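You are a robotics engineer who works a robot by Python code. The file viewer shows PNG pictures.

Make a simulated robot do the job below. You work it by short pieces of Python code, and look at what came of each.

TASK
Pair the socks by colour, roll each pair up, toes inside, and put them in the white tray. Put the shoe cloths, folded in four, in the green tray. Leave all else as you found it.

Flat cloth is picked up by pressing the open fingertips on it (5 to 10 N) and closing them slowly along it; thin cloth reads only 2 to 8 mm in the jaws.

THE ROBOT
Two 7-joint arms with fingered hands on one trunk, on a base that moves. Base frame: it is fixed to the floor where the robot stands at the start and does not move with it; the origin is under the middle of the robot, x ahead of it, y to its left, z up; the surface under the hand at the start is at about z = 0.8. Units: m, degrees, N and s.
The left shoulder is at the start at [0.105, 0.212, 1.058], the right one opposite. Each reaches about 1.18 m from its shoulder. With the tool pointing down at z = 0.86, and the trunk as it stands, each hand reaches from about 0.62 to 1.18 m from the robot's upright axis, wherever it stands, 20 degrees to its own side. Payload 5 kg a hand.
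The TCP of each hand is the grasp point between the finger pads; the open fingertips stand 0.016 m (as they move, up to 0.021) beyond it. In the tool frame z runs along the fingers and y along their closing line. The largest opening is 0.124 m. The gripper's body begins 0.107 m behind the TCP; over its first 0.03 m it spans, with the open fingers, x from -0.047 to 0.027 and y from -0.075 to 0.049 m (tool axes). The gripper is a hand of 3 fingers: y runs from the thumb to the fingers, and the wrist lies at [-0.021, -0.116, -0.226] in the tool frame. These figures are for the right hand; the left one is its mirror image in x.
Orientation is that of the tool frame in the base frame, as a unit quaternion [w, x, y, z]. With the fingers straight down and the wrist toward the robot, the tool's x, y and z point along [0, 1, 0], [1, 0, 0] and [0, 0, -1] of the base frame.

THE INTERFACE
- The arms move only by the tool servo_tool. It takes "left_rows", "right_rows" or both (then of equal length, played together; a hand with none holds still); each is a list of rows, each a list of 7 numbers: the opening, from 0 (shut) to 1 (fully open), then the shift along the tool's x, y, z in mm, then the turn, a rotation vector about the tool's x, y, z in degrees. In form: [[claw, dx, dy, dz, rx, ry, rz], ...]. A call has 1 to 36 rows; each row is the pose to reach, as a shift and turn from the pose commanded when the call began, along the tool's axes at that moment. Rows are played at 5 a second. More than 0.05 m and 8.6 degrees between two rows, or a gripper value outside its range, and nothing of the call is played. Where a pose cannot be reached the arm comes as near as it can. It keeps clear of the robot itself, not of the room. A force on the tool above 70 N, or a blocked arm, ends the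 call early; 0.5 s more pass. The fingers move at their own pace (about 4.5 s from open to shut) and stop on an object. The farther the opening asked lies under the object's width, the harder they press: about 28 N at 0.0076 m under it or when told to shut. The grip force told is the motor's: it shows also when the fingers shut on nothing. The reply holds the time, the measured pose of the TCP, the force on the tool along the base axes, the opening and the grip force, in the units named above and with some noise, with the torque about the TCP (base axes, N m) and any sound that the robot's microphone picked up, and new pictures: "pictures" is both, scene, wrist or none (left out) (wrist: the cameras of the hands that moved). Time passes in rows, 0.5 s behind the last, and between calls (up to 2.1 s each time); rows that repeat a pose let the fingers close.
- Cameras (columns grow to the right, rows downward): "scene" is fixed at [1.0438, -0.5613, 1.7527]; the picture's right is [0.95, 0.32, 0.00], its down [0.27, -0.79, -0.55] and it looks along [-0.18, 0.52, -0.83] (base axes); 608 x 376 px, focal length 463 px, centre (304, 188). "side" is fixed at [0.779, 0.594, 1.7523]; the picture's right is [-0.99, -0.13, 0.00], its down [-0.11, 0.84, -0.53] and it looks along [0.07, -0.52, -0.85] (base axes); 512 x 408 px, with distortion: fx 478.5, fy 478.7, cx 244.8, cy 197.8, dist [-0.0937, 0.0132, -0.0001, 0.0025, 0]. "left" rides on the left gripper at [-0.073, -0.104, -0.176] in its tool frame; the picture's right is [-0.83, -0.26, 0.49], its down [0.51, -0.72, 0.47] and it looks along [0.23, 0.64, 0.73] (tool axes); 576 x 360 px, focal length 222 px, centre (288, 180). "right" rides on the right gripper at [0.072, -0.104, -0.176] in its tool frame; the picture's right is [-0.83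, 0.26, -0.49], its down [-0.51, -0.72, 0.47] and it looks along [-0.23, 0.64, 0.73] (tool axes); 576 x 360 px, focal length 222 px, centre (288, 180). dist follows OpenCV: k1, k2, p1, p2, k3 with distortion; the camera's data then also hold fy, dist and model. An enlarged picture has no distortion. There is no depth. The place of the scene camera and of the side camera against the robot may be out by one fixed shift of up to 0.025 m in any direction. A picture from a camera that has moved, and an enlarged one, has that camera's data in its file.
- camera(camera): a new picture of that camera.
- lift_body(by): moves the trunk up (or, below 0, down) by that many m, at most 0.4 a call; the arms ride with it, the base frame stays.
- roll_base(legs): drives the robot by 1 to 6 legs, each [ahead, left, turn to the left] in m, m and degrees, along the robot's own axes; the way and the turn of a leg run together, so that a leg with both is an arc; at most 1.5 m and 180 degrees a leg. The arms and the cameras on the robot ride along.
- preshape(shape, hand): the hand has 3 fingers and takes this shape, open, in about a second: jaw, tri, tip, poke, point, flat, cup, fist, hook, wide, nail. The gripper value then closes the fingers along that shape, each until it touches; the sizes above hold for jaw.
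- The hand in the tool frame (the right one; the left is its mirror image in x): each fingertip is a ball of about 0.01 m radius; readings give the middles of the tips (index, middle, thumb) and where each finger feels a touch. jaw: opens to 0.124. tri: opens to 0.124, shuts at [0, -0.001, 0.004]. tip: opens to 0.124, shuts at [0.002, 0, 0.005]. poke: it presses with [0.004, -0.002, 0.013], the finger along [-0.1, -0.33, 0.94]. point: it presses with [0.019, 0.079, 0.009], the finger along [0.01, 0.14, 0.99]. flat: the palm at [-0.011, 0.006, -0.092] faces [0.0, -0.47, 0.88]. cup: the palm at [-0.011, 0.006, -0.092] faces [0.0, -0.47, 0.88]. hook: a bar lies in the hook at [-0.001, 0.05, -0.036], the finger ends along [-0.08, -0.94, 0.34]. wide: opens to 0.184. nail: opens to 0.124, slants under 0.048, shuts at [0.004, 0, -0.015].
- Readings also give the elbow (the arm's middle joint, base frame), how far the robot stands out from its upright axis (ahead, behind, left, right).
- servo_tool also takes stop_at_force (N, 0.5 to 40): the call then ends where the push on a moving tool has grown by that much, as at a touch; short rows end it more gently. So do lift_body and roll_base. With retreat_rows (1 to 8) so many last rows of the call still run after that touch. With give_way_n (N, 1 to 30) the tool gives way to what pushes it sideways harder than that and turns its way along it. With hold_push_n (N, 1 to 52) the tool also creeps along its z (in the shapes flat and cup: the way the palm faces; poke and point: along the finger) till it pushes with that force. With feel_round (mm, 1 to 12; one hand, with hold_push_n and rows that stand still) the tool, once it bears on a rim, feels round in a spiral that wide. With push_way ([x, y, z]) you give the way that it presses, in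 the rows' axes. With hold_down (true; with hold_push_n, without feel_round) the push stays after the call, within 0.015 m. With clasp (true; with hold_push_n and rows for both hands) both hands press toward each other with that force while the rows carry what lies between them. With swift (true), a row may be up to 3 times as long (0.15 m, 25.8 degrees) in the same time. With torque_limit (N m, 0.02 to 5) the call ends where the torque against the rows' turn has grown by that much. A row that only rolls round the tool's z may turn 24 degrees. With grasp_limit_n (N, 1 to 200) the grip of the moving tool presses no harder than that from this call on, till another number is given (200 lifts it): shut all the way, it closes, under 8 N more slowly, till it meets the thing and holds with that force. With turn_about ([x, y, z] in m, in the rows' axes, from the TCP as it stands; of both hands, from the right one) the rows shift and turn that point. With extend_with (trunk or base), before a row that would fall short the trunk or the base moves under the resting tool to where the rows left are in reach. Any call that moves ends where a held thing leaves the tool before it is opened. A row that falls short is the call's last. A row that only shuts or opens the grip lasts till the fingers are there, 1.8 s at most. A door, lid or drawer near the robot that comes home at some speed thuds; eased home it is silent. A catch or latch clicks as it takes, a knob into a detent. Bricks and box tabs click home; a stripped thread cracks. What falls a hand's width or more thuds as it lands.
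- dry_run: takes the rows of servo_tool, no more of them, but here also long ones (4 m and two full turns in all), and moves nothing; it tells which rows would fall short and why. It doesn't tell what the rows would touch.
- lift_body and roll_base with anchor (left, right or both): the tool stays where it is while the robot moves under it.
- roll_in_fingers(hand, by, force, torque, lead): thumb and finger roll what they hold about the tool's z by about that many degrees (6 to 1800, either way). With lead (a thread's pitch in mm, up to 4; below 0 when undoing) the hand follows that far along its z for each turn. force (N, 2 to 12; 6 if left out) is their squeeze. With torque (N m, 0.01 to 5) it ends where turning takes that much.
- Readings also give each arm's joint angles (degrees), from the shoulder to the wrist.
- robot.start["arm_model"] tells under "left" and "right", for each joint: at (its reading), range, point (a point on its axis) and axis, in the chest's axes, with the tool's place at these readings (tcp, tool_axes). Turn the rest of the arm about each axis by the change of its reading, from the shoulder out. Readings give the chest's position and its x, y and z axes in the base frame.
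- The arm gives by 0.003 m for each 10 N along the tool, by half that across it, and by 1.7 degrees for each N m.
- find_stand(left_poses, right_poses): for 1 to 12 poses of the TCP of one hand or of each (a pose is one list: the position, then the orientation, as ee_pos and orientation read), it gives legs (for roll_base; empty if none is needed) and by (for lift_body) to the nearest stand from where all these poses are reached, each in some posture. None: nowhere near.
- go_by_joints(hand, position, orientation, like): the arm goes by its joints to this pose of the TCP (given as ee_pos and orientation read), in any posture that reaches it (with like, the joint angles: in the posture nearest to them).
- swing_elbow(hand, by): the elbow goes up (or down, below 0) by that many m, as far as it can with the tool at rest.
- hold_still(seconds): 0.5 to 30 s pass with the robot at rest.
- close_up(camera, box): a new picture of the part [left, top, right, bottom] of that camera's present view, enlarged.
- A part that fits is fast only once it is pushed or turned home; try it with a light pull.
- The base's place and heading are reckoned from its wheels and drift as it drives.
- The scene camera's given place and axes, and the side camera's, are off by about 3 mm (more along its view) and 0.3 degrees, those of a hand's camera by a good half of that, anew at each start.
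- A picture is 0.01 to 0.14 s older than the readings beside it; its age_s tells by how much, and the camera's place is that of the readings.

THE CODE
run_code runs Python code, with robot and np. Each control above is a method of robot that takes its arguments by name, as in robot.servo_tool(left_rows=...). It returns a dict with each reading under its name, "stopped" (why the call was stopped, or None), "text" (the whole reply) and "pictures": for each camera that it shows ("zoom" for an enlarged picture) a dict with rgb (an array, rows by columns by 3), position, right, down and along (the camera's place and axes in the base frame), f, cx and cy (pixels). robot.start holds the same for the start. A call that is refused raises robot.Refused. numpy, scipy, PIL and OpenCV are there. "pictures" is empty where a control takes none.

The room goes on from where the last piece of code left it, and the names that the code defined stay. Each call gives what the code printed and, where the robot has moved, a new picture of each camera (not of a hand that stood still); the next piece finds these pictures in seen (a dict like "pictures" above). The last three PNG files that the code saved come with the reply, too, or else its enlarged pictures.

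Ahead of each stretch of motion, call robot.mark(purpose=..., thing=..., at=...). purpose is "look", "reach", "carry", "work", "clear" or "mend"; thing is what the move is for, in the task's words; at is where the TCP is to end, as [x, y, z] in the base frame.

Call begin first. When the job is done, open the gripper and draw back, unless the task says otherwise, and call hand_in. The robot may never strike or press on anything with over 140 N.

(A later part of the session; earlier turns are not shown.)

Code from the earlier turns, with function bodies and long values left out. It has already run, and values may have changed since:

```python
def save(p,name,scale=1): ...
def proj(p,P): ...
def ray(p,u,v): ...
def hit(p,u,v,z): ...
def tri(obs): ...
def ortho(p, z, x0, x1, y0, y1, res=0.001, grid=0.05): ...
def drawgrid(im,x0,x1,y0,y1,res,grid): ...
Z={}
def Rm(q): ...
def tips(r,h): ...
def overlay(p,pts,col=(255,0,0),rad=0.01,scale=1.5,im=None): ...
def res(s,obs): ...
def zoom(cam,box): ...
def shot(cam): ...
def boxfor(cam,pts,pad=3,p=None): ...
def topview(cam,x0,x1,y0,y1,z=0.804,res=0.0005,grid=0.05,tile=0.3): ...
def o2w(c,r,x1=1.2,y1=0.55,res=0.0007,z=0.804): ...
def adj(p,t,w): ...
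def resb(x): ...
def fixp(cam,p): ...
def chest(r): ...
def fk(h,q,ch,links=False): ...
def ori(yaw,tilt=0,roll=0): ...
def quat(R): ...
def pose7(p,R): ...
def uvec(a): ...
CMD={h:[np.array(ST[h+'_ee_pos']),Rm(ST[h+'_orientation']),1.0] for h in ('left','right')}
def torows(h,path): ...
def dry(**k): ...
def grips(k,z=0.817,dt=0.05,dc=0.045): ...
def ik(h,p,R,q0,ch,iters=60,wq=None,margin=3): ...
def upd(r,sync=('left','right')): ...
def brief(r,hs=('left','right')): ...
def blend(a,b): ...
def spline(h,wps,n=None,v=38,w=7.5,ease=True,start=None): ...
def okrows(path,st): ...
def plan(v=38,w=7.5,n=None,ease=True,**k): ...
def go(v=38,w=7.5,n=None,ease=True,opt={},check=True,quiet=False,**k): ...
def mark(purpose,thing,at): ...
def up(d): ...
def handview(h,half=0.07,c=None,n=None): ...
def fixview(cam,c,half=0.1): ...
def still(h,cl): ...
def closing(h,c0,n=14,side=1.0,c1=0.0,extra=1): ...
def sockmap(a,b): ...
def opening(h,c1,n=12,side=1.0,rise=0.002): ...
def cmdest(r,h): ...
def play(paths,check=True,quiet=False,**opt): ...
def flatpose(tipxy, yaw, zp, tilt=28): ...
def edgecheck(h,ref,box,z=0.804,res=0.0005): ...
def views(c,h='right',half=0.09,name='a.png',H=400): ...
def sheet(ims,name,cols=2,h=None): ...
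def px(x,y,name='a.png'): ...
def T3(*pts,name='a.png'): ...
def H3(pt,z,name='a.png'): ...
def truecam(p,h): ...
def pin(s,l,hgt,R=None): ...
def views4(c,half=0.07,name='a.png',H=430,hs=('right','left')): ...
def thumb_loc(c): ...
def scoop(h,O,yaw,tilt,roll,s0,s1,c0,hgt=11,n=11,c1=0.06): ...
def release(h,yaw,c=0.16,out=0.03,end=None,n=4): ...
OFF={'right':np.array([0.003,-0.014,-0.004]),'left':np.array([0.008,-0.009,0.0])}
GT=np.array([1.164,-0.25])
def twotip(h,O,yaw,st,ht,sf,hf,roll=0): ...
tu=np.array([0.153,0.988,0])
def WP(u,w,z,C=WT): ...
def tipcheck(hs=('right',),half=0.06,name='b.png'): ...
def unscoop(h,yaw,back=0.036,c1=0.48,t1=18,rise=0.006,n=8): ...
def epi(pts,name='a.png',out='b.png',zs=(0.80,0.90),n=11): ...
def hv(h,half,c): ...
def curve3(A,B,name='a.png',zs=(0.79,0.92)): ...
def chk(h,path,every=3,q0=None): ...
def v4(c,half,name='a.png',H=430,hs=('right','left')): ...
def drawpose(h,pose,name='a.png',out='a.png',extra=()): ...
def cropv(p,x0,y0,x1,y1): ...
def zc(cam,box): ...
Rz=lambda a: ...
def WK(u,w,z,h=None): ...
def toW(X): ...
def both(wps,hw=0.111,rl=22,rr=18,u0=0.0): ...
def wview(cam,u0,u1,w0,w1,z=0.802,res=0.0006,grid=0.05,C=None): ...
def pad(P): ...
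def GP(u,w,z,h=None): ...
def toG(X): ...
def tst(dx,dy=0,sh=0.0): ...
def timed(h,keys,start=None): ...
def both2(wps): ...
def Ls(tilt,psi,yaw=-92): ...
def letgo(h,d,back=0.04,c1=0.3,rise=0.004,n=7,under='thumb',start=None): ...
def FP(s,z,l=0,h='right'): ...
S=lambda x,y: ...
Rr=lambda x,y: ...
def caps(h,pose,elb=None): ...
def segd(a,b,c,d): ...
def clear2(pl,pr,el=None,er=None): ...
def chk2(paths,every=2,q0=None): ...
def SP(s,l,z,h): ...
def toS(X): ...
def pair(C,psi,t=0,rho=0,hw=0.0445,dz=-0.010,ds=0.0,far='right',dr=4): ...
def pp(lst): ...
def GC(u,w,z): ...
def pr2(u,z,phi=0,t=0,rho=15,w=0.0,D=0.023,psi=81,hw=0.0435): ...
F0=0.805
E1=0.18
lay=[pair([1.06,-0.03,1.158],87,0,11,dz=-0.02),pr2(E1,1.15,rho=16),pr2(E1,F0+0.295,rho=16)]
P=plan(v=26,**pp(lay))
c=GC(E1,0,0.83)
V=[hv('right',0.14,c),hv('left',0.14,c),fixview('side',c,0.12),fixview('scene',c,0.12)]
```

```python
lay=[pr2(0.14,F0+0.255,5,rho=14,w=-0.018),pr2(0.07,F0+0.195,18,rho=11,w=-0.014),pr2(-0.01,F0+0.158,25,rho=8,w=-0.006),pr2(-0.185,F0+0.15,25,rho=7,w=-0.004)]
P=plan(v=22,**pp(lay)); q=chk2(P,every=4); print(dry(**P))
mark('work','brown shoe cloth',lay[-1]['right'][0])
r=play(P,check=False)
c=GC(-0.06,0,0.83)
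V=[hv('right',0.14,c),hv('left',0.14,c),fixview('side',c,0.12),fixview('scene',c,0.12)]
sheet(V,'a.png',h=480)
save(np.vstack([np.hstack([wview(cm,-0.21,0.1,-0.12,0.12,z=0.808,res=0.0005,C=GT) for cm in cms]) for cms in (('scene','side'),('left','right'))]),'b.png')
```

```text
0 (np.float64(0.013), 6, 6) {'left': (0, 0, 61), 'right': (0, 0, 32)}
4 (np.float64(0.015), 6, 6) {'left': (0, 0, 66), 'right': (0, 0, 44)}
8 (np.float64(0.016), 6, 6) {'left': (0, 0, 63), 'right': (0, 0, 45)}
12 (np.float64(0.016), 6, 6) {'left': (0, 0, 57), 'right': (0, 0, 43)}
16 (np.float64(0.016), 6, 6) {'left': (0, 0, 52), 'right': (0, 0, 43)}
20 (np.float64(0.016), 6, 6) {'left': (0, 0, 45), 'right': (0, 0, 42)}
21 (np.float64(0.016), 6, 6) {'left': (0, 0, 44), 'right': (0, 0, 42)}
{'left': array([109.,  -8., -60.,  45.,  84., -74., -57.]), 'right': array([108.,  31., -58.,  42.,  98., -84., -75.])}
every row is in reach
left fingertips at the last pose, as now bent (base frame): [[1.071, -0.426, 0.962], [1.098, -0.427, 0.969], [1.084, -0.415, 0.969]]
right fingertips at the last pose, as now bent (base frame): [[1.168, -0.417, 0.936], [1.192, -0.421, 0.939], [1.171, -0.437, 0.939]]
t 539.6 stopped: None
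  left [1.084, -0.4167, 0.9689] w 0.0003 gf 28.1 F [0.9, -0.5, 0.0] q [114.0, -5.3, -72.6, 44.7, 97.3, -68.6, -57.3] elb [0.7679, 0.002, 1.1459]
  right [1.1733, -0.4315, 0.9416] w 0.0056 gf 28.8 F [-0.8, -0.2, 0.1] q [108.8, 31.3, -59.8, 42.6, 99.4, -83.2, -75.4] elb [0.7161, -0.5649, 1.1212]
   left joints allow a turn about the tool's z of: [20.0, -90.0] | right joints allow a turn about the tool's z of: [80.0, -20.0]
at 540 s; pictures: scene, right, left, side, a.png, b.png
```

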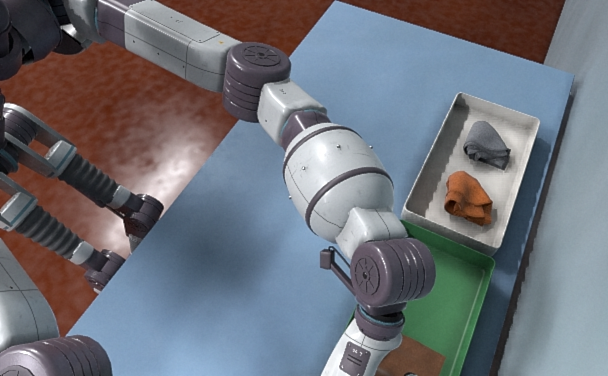

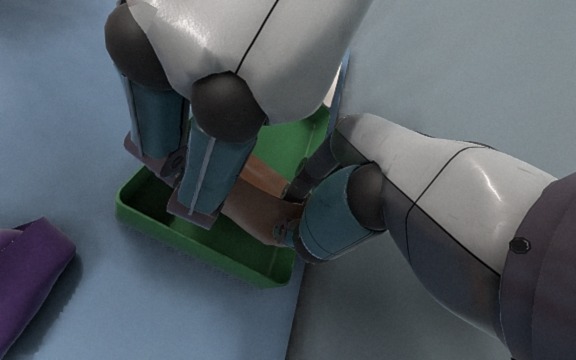

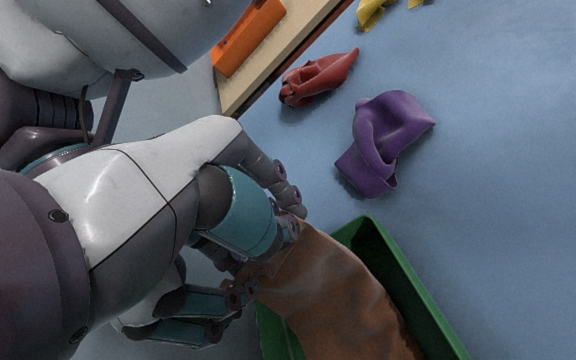

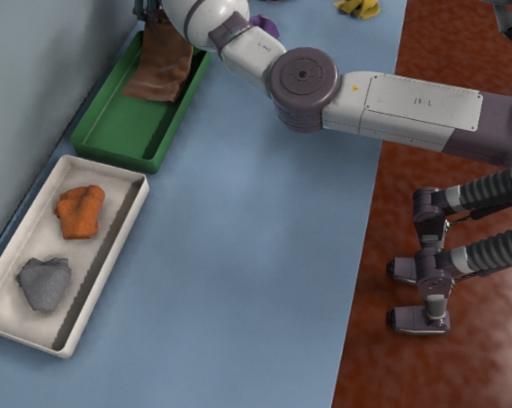

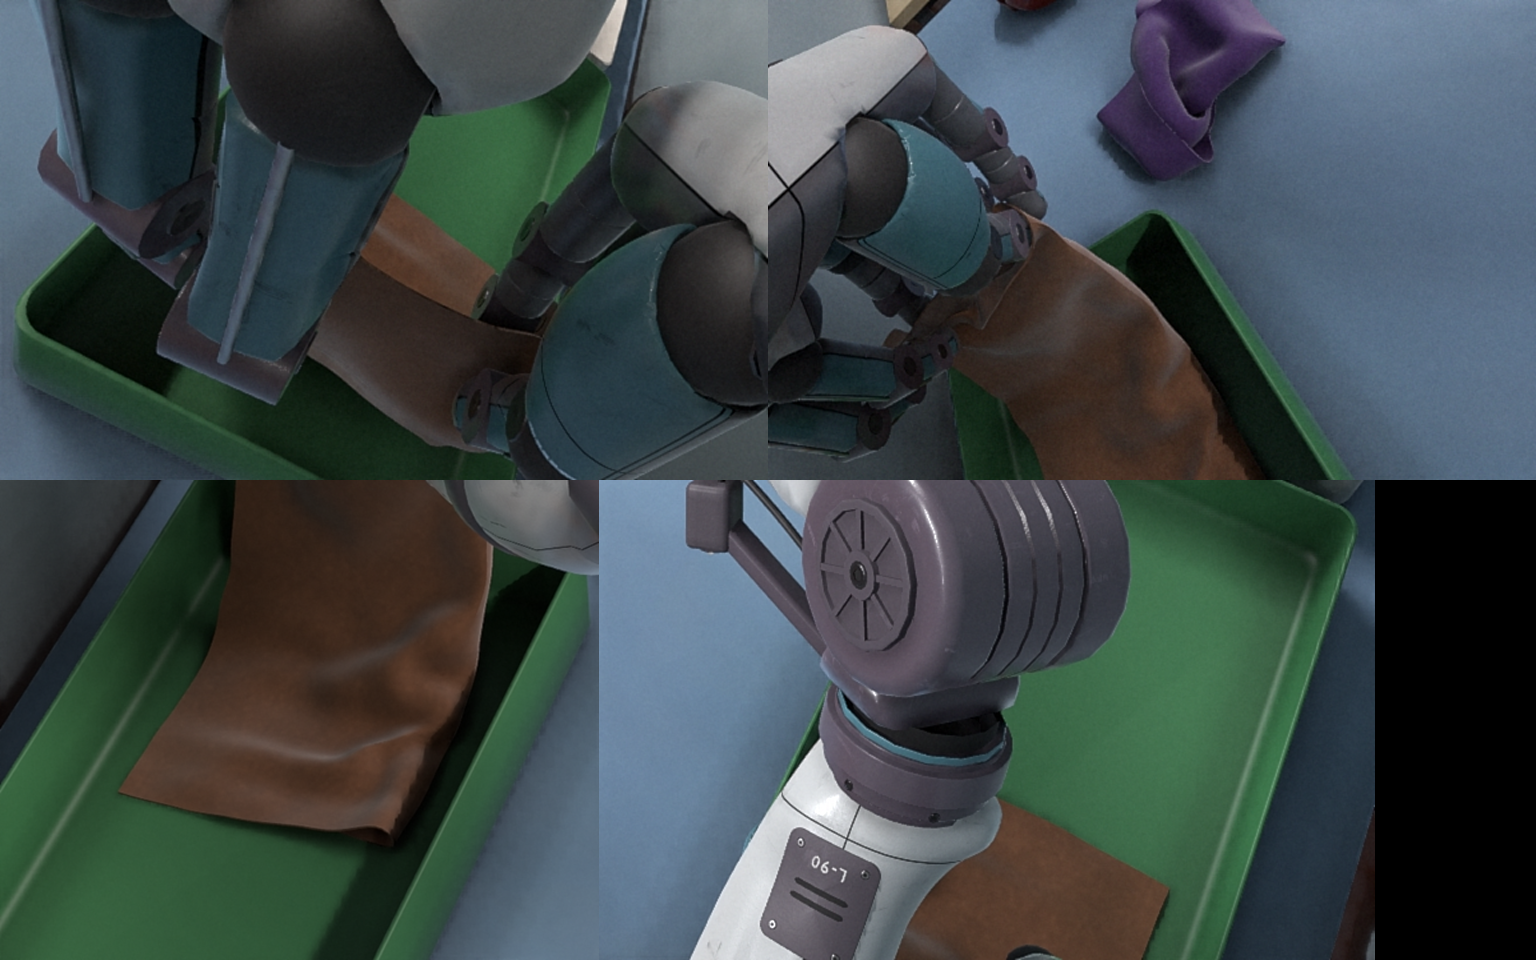

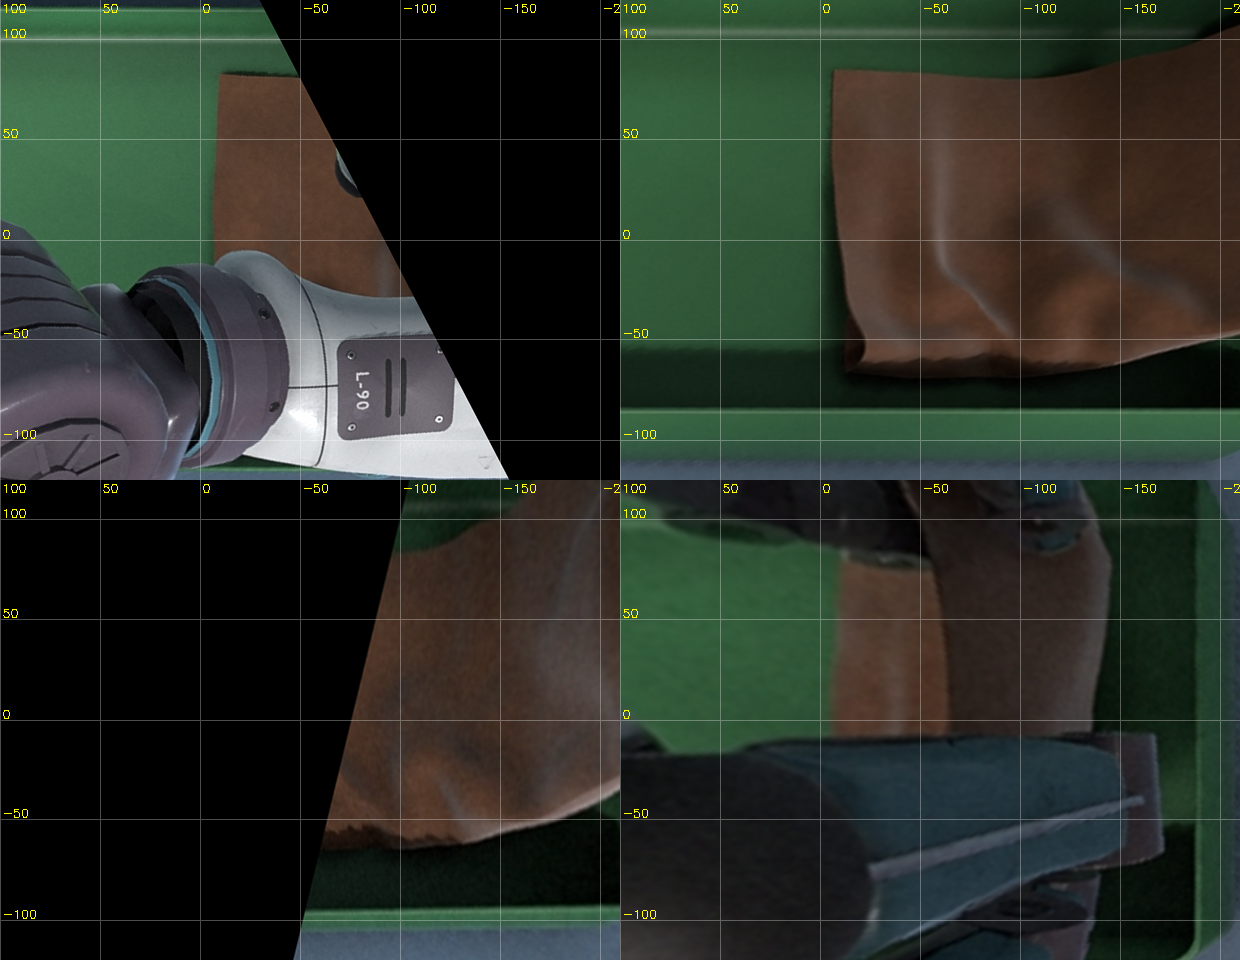

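```python
Z['L2_pur']=hv('left',0.11,[0.93,-0.57,0.81]); Z['L2_red']=hv('left',0.11,[0.88,-0.82,0.81]); Z['L2_all']=truecam(shot('left'),'left')
try: Z['L2_yel']=hv('left',0.12,[0.62,-0.78,0.81])
except Exception as e: print(e)
lay=[pr2(-0.156,F0+0.112,-5,-2,rho=8,w=-0.001),pr2(-0.103,F0+0.087,-45,-5,rho=8,w=0.002),pr2(-0.063,F0+0.056,-70,-8,rho=8,w=0.004),pr2(-0.041,F0+0.034,-82,-8,rho=8,w=0.005)]
P=plan(v=16,**pp(lay)); q=chk2(P,every=4); print(dry(**P))
mark('work','brown shoe cloth',lay[-1]['right'][0])
r=play(P,check=False)
c=GC(-0.07,0,0.82)
V=[hv('right',0.11,c),hv('left',0.11,c),fixview('side',c,0.11),fixview('scene',c,0.11)]
sheet(V,'a.png',h=480)
save(np.vstack([np.hstack([wview(cm,-0.21,0.1,-0.12,0.12,z=0.808,res=0.0005,C=GT) for cm in cms]) for cms in (('scene','side'),('left','right'))]),'b.png')
```

```text
0 (np.float64(0.016), 6, 6) {'left': (0, 0, 44), 'right': (0, 0, 42)}
4 (np.float64(0.016), 6, 6) {'left': (0, 0, 49), 'right': (0, 0, 42)}
8 (np.float64(0.017), 6, 6) {'left': (0, 0, 52), 'right': (0, 0, 40)}
12 (np.float64(0.016), 6, 6) {'left': (0, 0, 51), 'right': (0, 0, 36)}
14 (np.float64(0.016), 6, 6) {'left': (0, 0, 51), 'right': (0, 0, 35)}
{'left': array([102.,  10., -68.,  51., 102., -65., -72.]), 'right': array([106.,  18., -66.,  35.,  92., -74., -73.])}
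every row is in reach
left fingertips at the last pose, as now bent (base frame): [[1.105, -0.27, 0.838], [1.131, -0.27, 0.844], [1.118, -0.259, 0.843]]
right fingertips at the last pose, as now bent (base frame): [[1.197, -0.292, 0.827], [1.22, -0.296, 0.83], [1.199, -0.312, 0.833]]
t 543.3 stopped: None
  left [1.1177, -0.2608, 0.844] w 0.0003 gf 27.9 F [0.3, -0.6, -0.2] q [105.0, 10.8, -75.4, 51.4, 109.0, -61.3, -73.2] elb [0.757, 0.1361, 1.07]
  right [1.2023, -0.3062, 0.8338] w 0.0056 gf 27.9 F [-0.2, -0.2, 0.2] q [105.8, 18.3, -63.7, 35.5, 89.8, -74.8, -72.9] elb [0.7501, -0.462, 1.0861]
   left joints allow a turn about the tool's z of: [30.0, -40.0] | right joints allow a turn about the tool's z of: [90.0, -10.0]
at 543 s; pictures: scene, right, left, side, a.png, b.png
```

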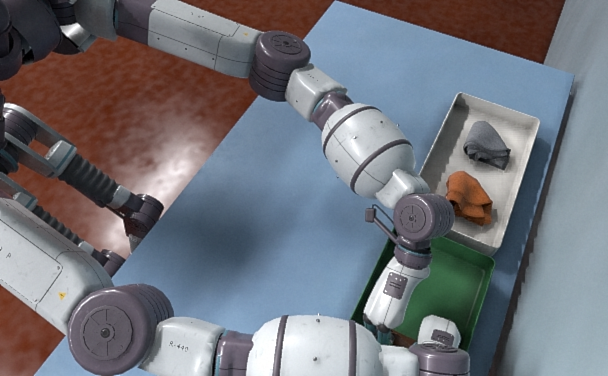

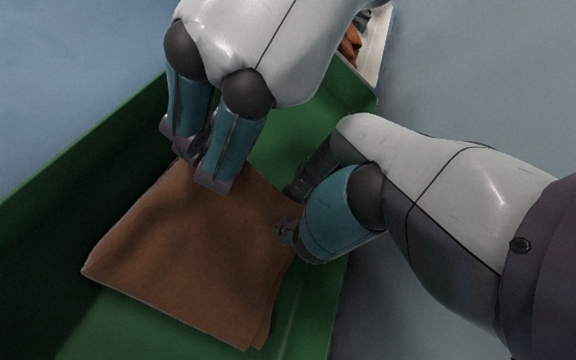

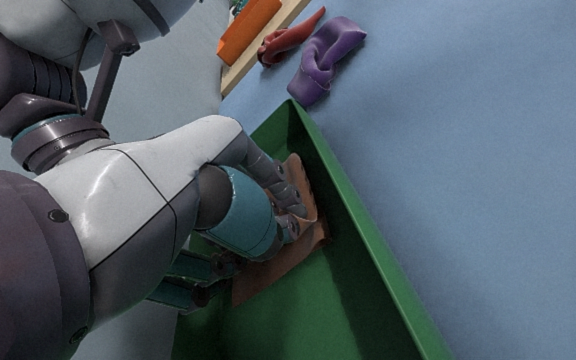

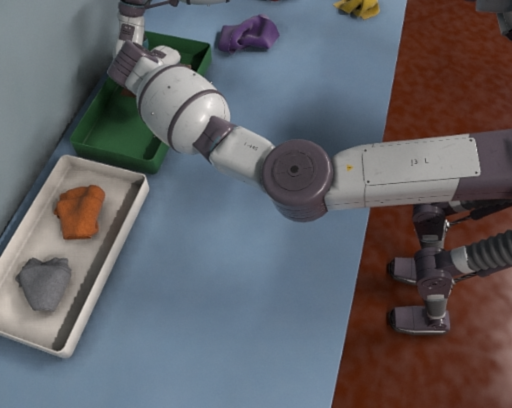

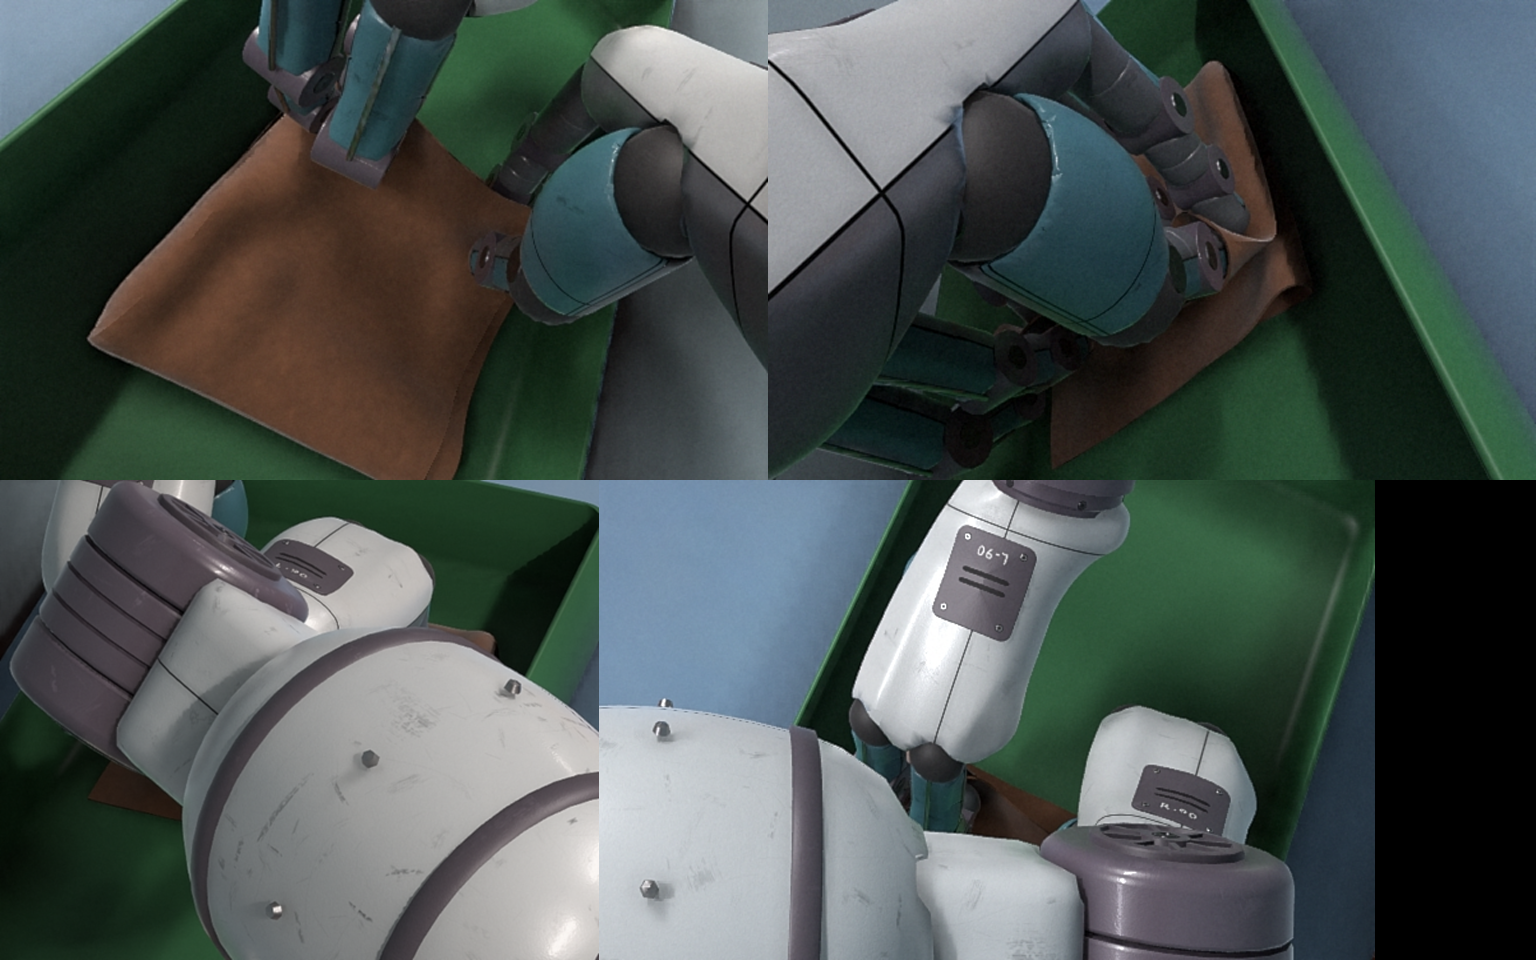

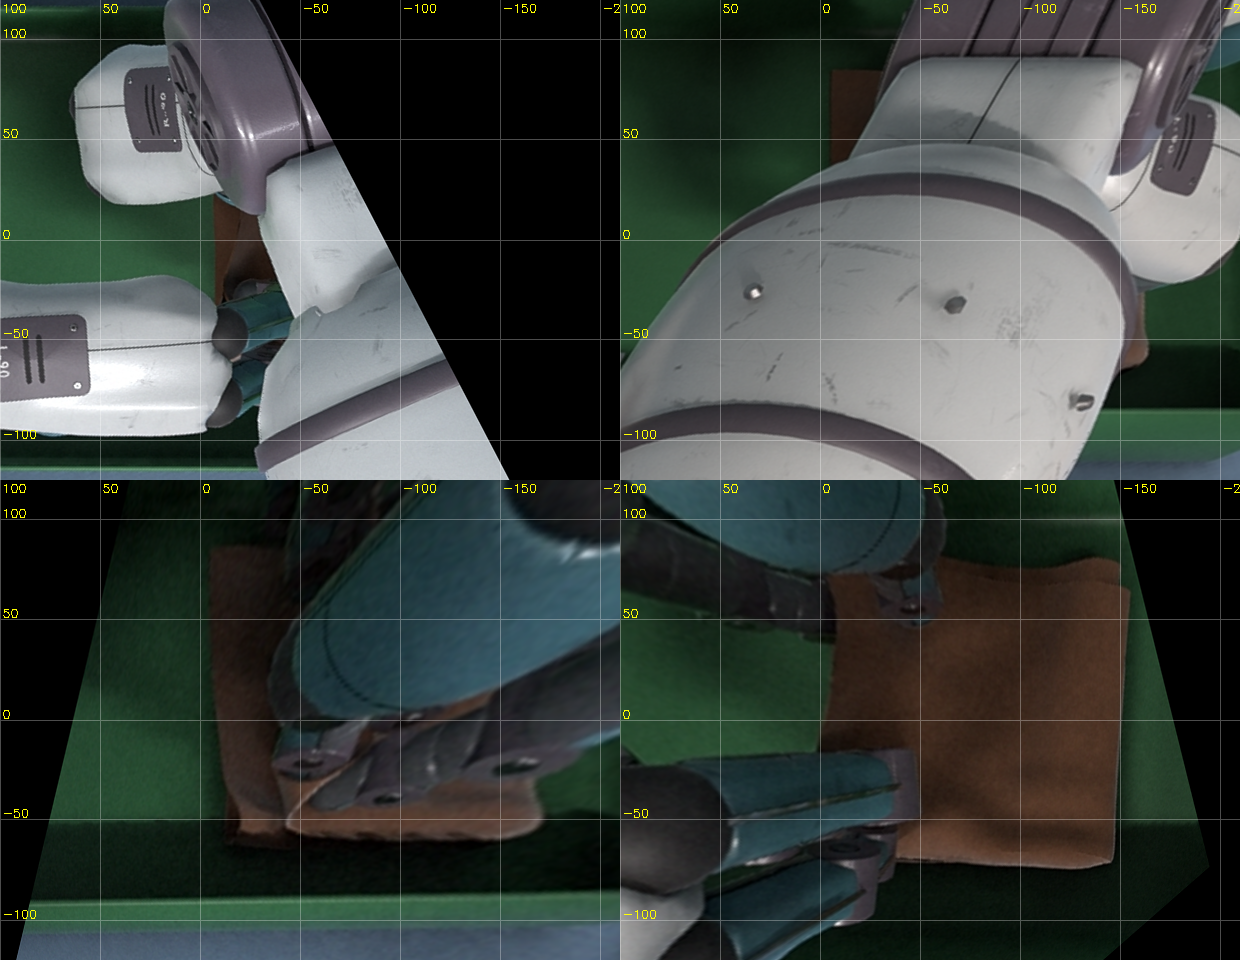

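```python
def relpair(f,c1=0.25,fwd=0.004,lift=0.10,drift=0.03,hs=('left','right')):
    out={}
    for h in hs:
        p,R,_=CMD[h]; a=[]
        for k in (0.2,0.4,0.6,0.8,1.0):
            a.append((p+f*(0.062*c1*k*0.9+fwd*k)+up(0.003*k*k),R,c1*k))
        b=spline(h,[(a[-1][0]+f*drift*0.5+up(0.022),R,c1+0.02),(a[-1][0]+f*drift+up(lift),R,0.3)],n=7,start=a[-1])
        out[h]=a+b
    return out
P=relpair(tu); mark('clear','brown shoe cloth',P['right'][-1][0])
r=play(P)
c=GC(-0.07,0,0.82)
V=[hv('right',0.11,c),hv('left',0.11,c),fixview('side',c,0.11),fixview('scene',c,0.11)]
sheet(V,'a.png',h=480)
save(np.vstack([np.hstack([wview(cm,-0.21,0.1,-0.12,0.12,z=0.812,res=0.0005,C=GT) for cm in cms]) for cms in (('scene','side'),('left','right'))]),'b.png')
```

```text
t 546.2 stopped: None
  left [1.1252, -0.2132, 0.9462] w 0.0369 gf 0.1 F [0.1, -0.4, 0.3] q [110.7, 15.6, -73.5, 55.6, 110.9, -67.1, -69.6] elb [0.7609, 0.176, 1.119]
  right [1.2102, -0.259, 0.937] w 0.0357 gf 0.1 F [-0.1, -0.3, -0.2] q [112.6, 15.6, -64.8, 36.0, 90.6, -79.1, -66.9] elb [0.7639, -0.44, 1.1391]
   left joints allow a turn about the tool's z of: [40.0, -120.0] | right joints allow a turn about the tool's z of: [90.0, -10.0]
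at 546 s; pictures: scene, right, left, side, a.png, b.png
```

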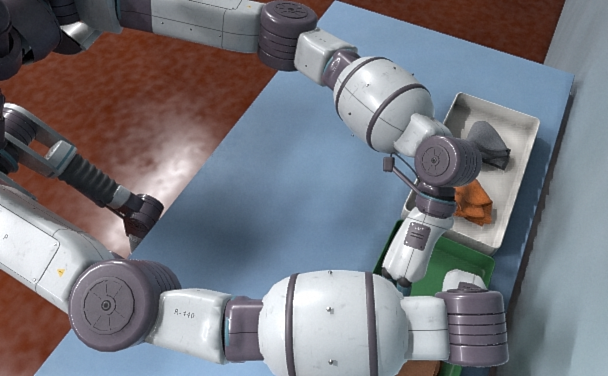

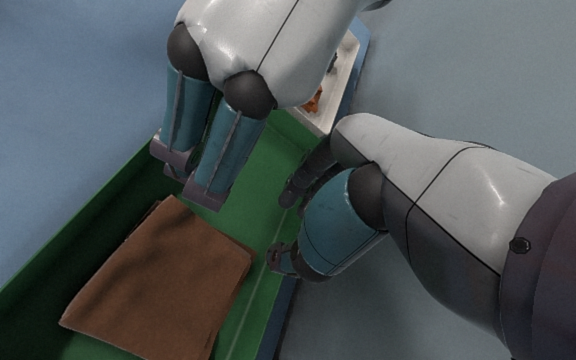

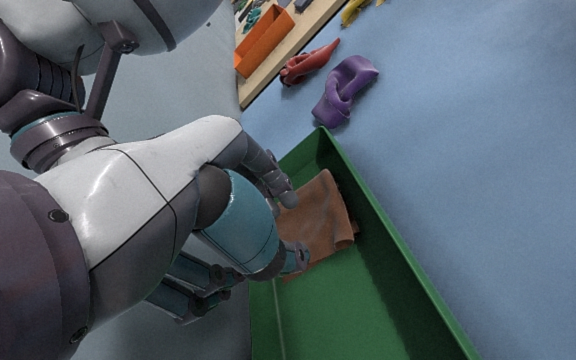

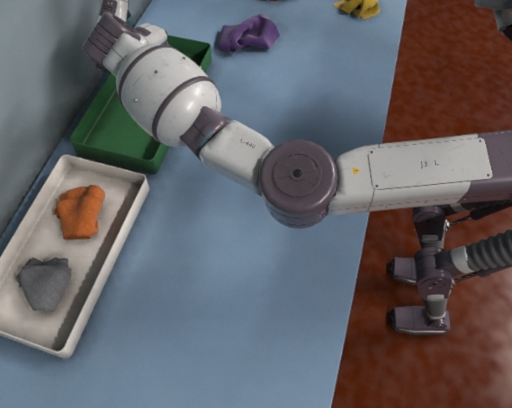

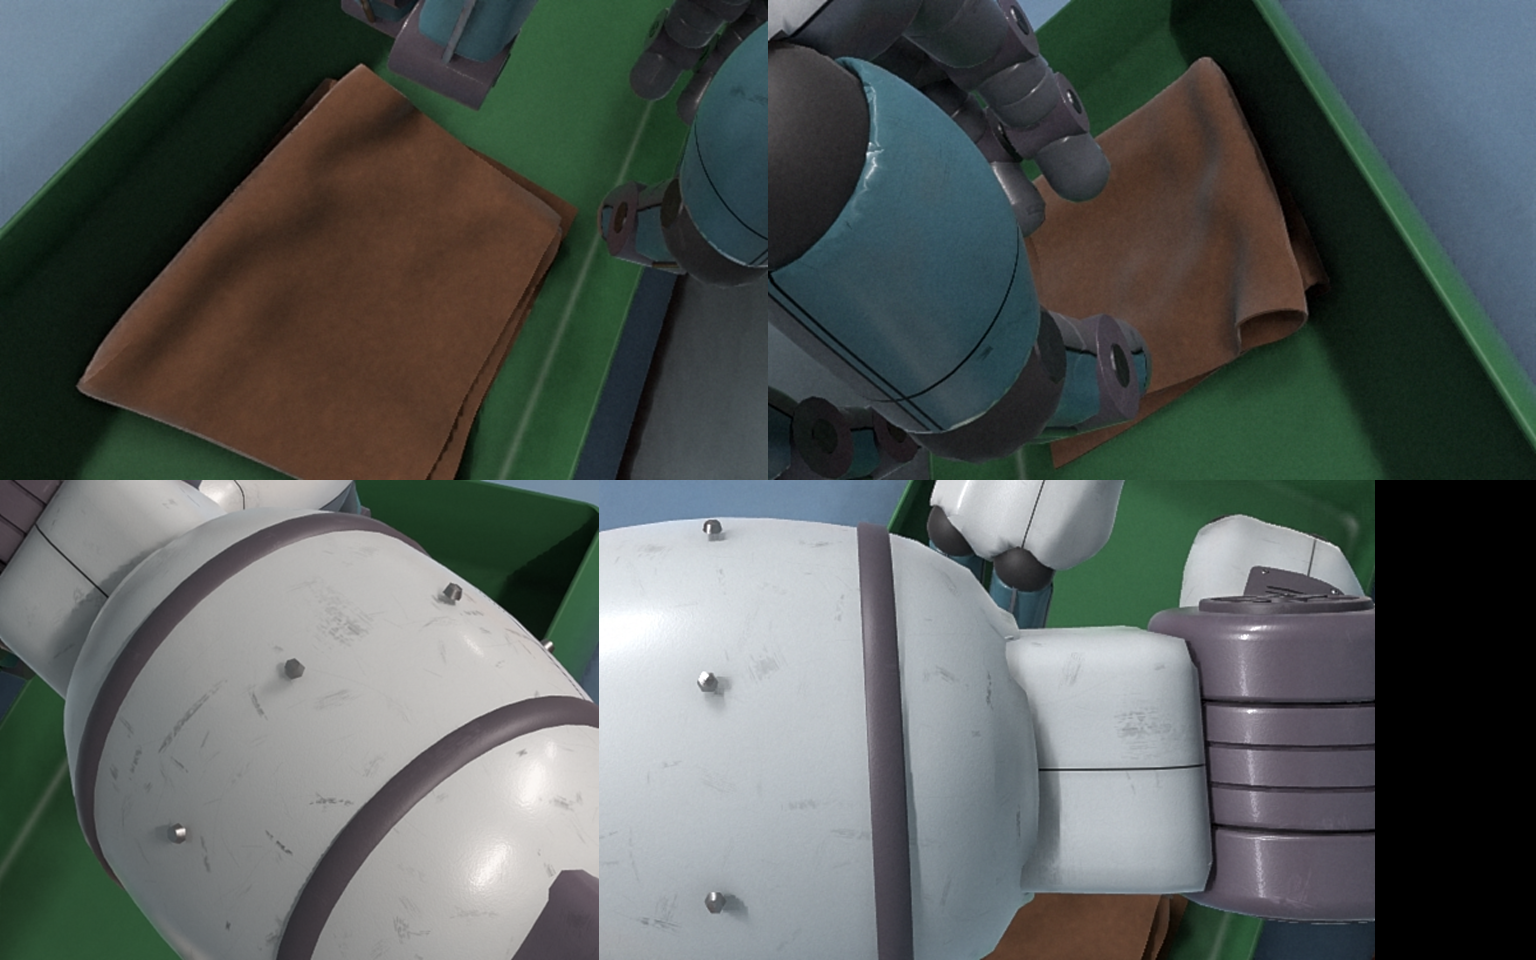

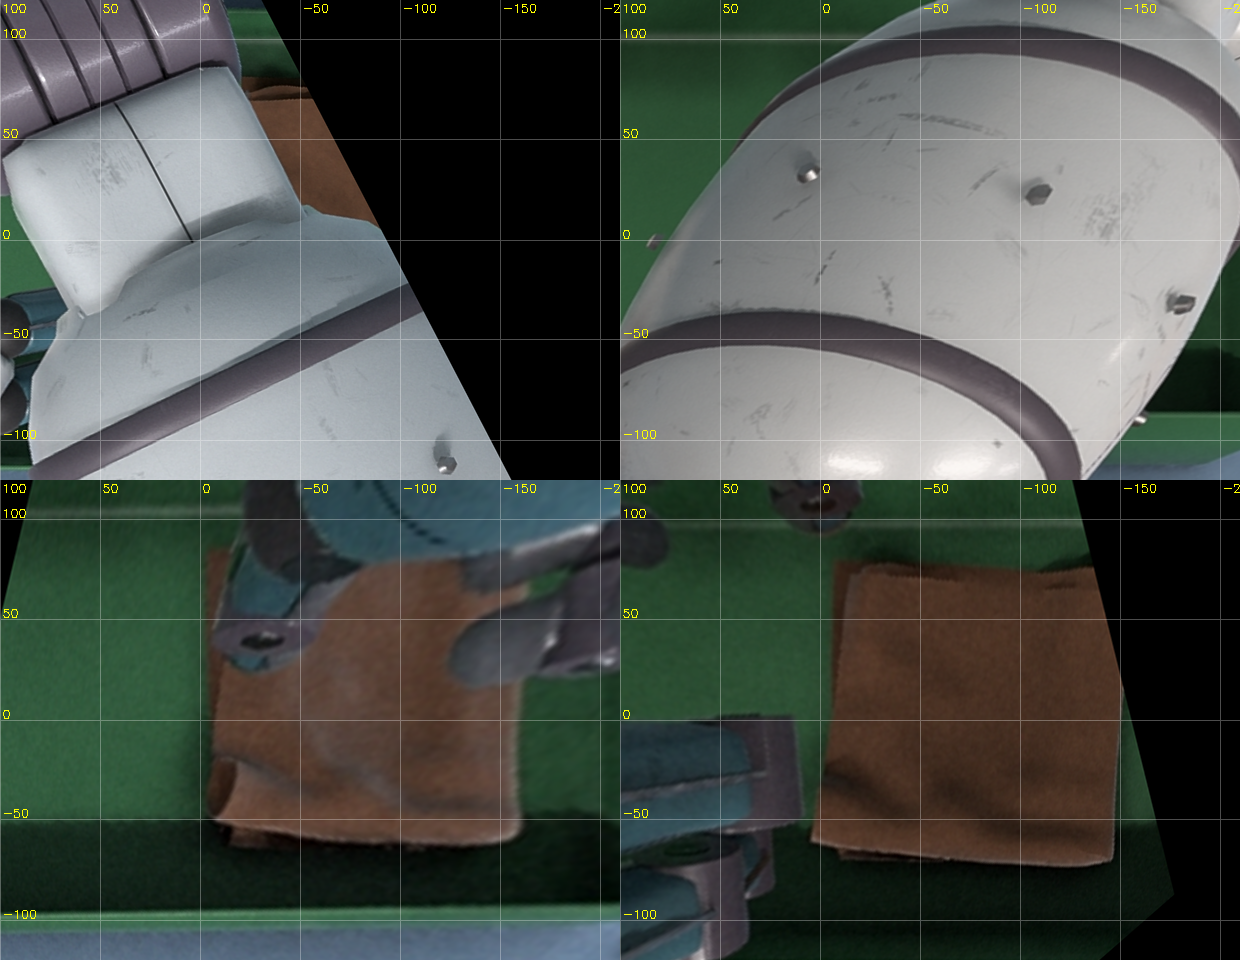

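```python
Z['L3_all']=truecam(shot('left'),'left')
Z['L3_pur']=hv('left',0.11,[0.93,-0.57,0.81]); Z['L3_red']=hv('left',0.11,[0.88,-0.82,0.81])
Z['S_pur']=fixview('side',[0.93,-0.57,0.81],0.085)
print([k for k in Z])
sheet([Z['L2_pur'],Z['L3_pur'],Z['S_pur'],Z['pur_r']],'a.png',h=500)
```

```text
['sc1', 'si1', 'r1', 'l1', 'si2', 'l2', 'sceneright', 'sceneleft', 'sideright', 'sideleft', 'rcl', 'pur_r', 'other', 'a', 'b', 'c', 'd', 'v', 'L1_red', 'L1_yel', 'L1_pur', 'm_s', 'm_r', 'L2_pur', 'L2_red', 'L2_all', 'L2_yel', 'L3_all', 'L3_pur', 'L3_red', 'S_pur']
at 546 s; pictures: a.png
```

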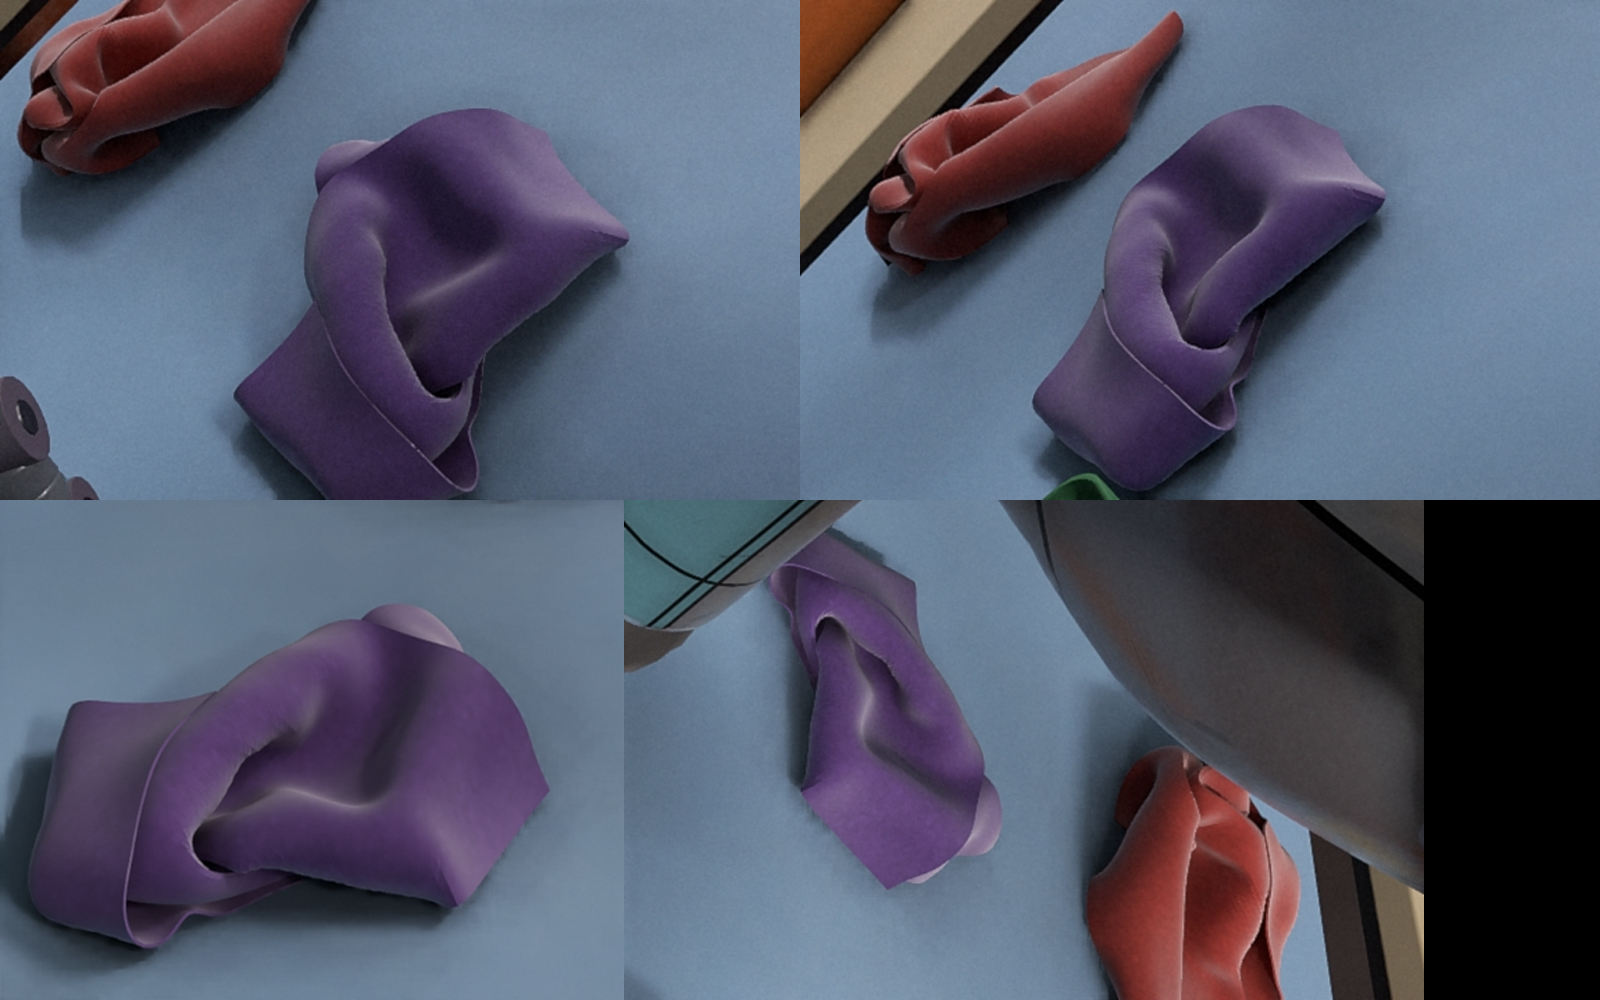

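```python
print('corner',T3((549,790),(888,889),(547,135),(1335,132)))
print('fold pt',T3((457,906),(803,792),(629,239),(1385,195)))
curve3([(530,745),(505,695),(465,655),(420,635)],[(888,889),(925,872),(955,850),(972,822),(982,790),(980,755)])
curve3([(525,818),(495,858)],[(888,889),(860,855),(830,820),(803,792)])
sheet([Z['L1_pur'],Z['rcl'],Z['L2_red'],Z['L1_red'],Z['L2_yel'],Z['L1_yel']],'b.png',h=480)
```

```text
corner (array([ 0.8477, -0.5861,  0.7887]), array([0.0005, 0.0033, 0.0055, 0.0056]))
fold pt (array([ 0.8726, -0.514 ,  0.7956]), array([0.0007, 0.0033, 0.0046, 0.0042]))
(530, 745) [([0.856, -0.606, 0.791], 0.4)]
(505, 695) [([0.866, -0.607, 0.81], 0.5)]
(465, 655) [([0.882, -0.612, 0.822], 0.4), ([0.882, -0.611, 0.823], 0.5)]
(420, 635) [([0.9, -0.627, 0.817], 0.5), ([0.899, -0.625, 0.818], 0.1), ([0.899, -0.623, 0.82], 0.7)]
(525, 818) [([0.854, -0.568, 0.79], 2.2)]
(495, 858) [([0.862, -0.545, 0.791], 0.3), ([0.862, -0.542, 0.793], 0.8), ([0.862, -0.539, 0.795], 1.2)]
at 546 s; pictures: b.png
```

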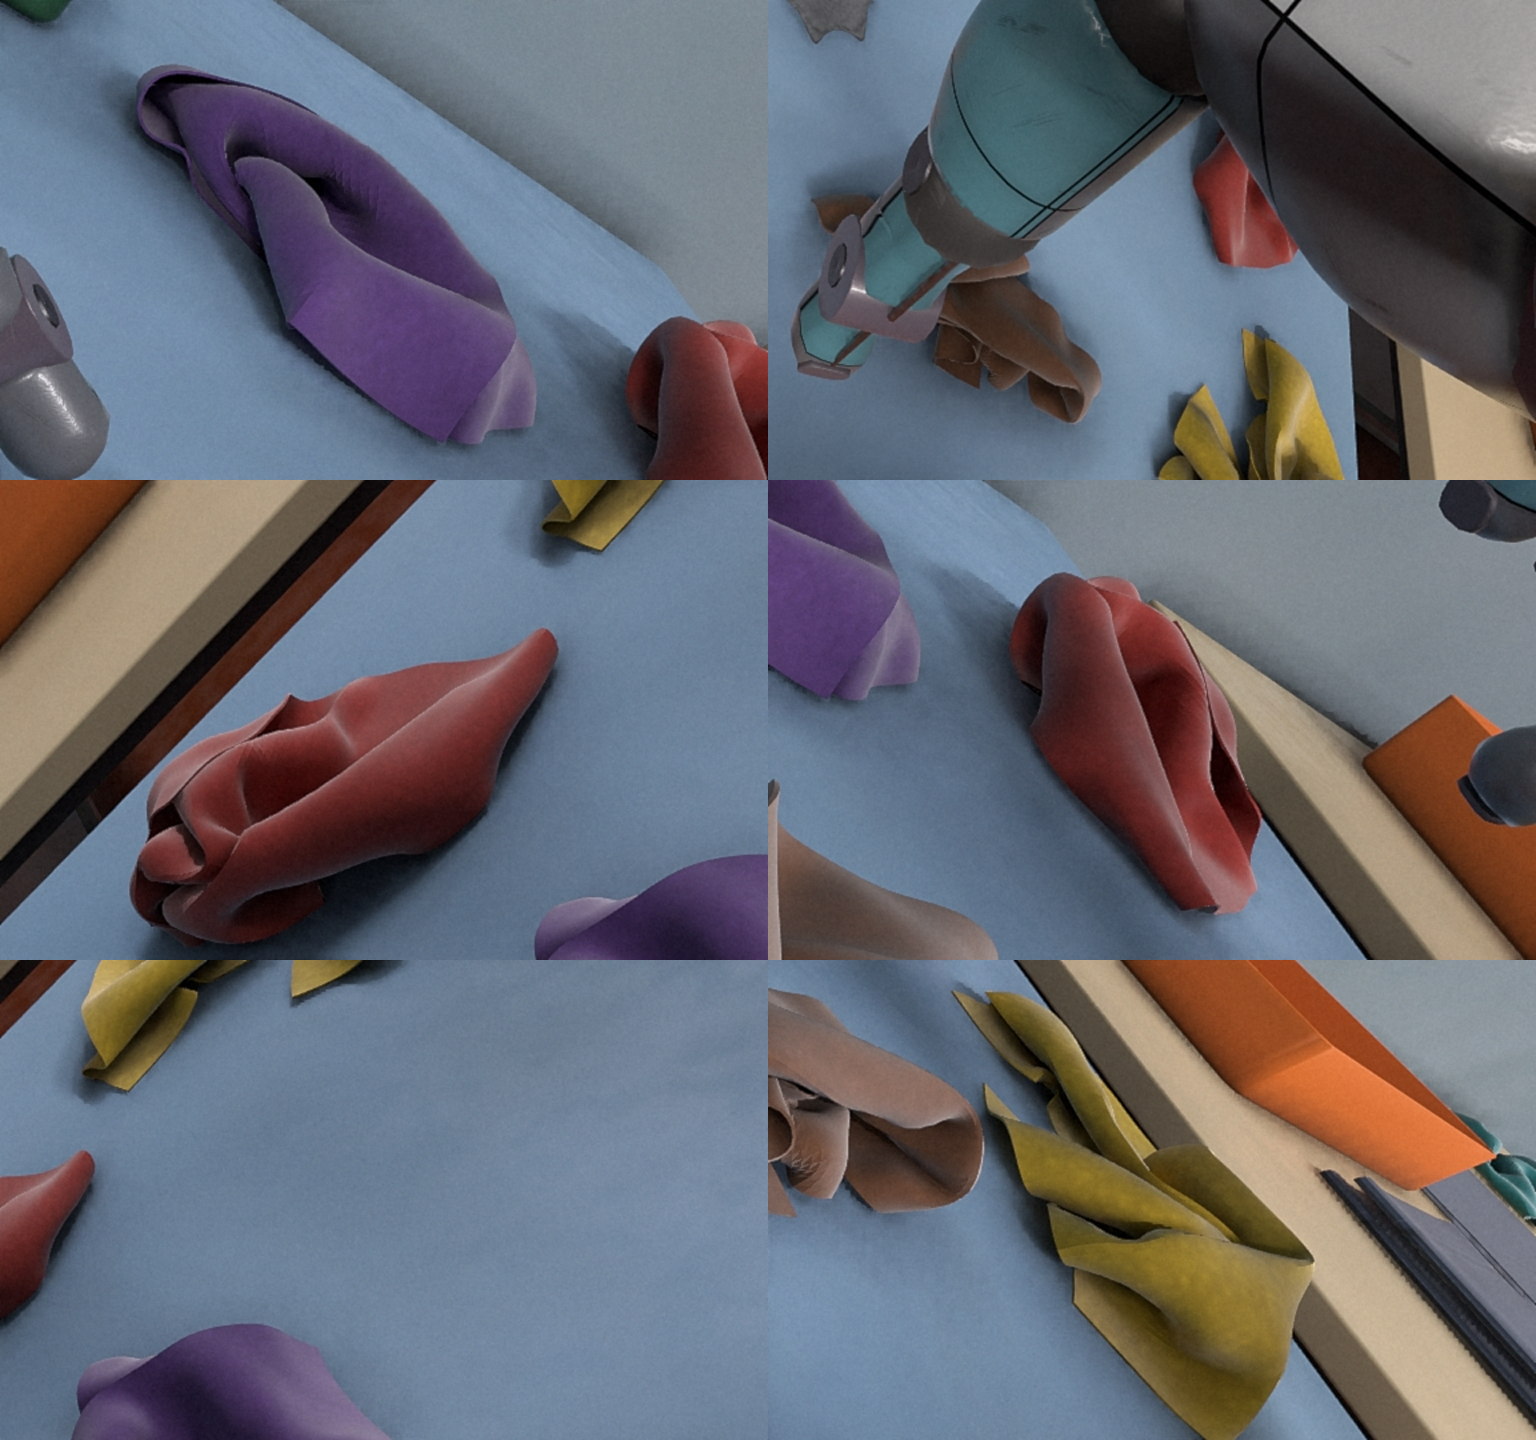

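```python
K=H3((549,790),0.802); K2=H3((457,906),0.803); print(K,K2)
hov=(K+np.array([0.012,0.016,0.075])+OFF['right'],ori(-18,10),0.33)
WL=(WK(0.20,-0.02,1.0,'left'),ori(-15,3,-62),0.28)
P=plan(v=36,w=7.5,right=[(np.array([1.08,-0.42,0.99]),ori(42,2,-5),0.3),(np.array([0.92,-0.54,0.94]),ori(0,8,0),0.33),hov],left=[(np.array([1.04,-0.08,1.0]),ori(-75,5,-8),0.3),WL])
q=chk2(P,every=3); print(dry(**P))
```

```text
[ 0.8464 -0.5695  0.802 ] [ 0.8719 -0.5044  0.803 ]
0 (np.float64(0.02), 6, 6) {'left': (0, 0, 57), 'right': (0, 0, 38)}
3 (np.float64(0.088), 5, 3) {'left': (0, 0, 71), 'right': (0, 0, 65)}
6 (np.float64(0.243), 3, 3) {'left': (0, 0, 82), 'right': (0, 0, 86)}
9 (np.float64(0.411), 3, 3) {'left': (0, 0, 90), 'right': (0, 0, 104)}
12 (np.float64(0.516), 2, 8) {'left': (0, 0, 97), 'right': (0, 0, 118)}
15 (np.float64(0.536), 2, 8) {'left': (0, 0, 103), 'right': (0, 0, 128)}
16 (np.float64(0.537), 2, 8) {'left': (0, 0, 104), 'right': (0, 0, 129)}
{'left': array([ 91.,  75., -68., 104., 144., -38.,  -1.]), 'right': array([ 81.,  83., -65., 129.,  31., -66.,  78.])}
every row is in reach
left fingertips at the last pose, as now bent (base frame): [[0.927, 0.111, 1.009], [0.931, 0.121, 0.989], [0.874, 0.131, 1.0]]
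right fingertips at the last pose, as now bent (base frame): [[0.886, -0.551, 0.874], [0.878, -0.575, 0.874], [0.829, -0.542, 0.865]]
at 546 s; pictures: scene, side
```

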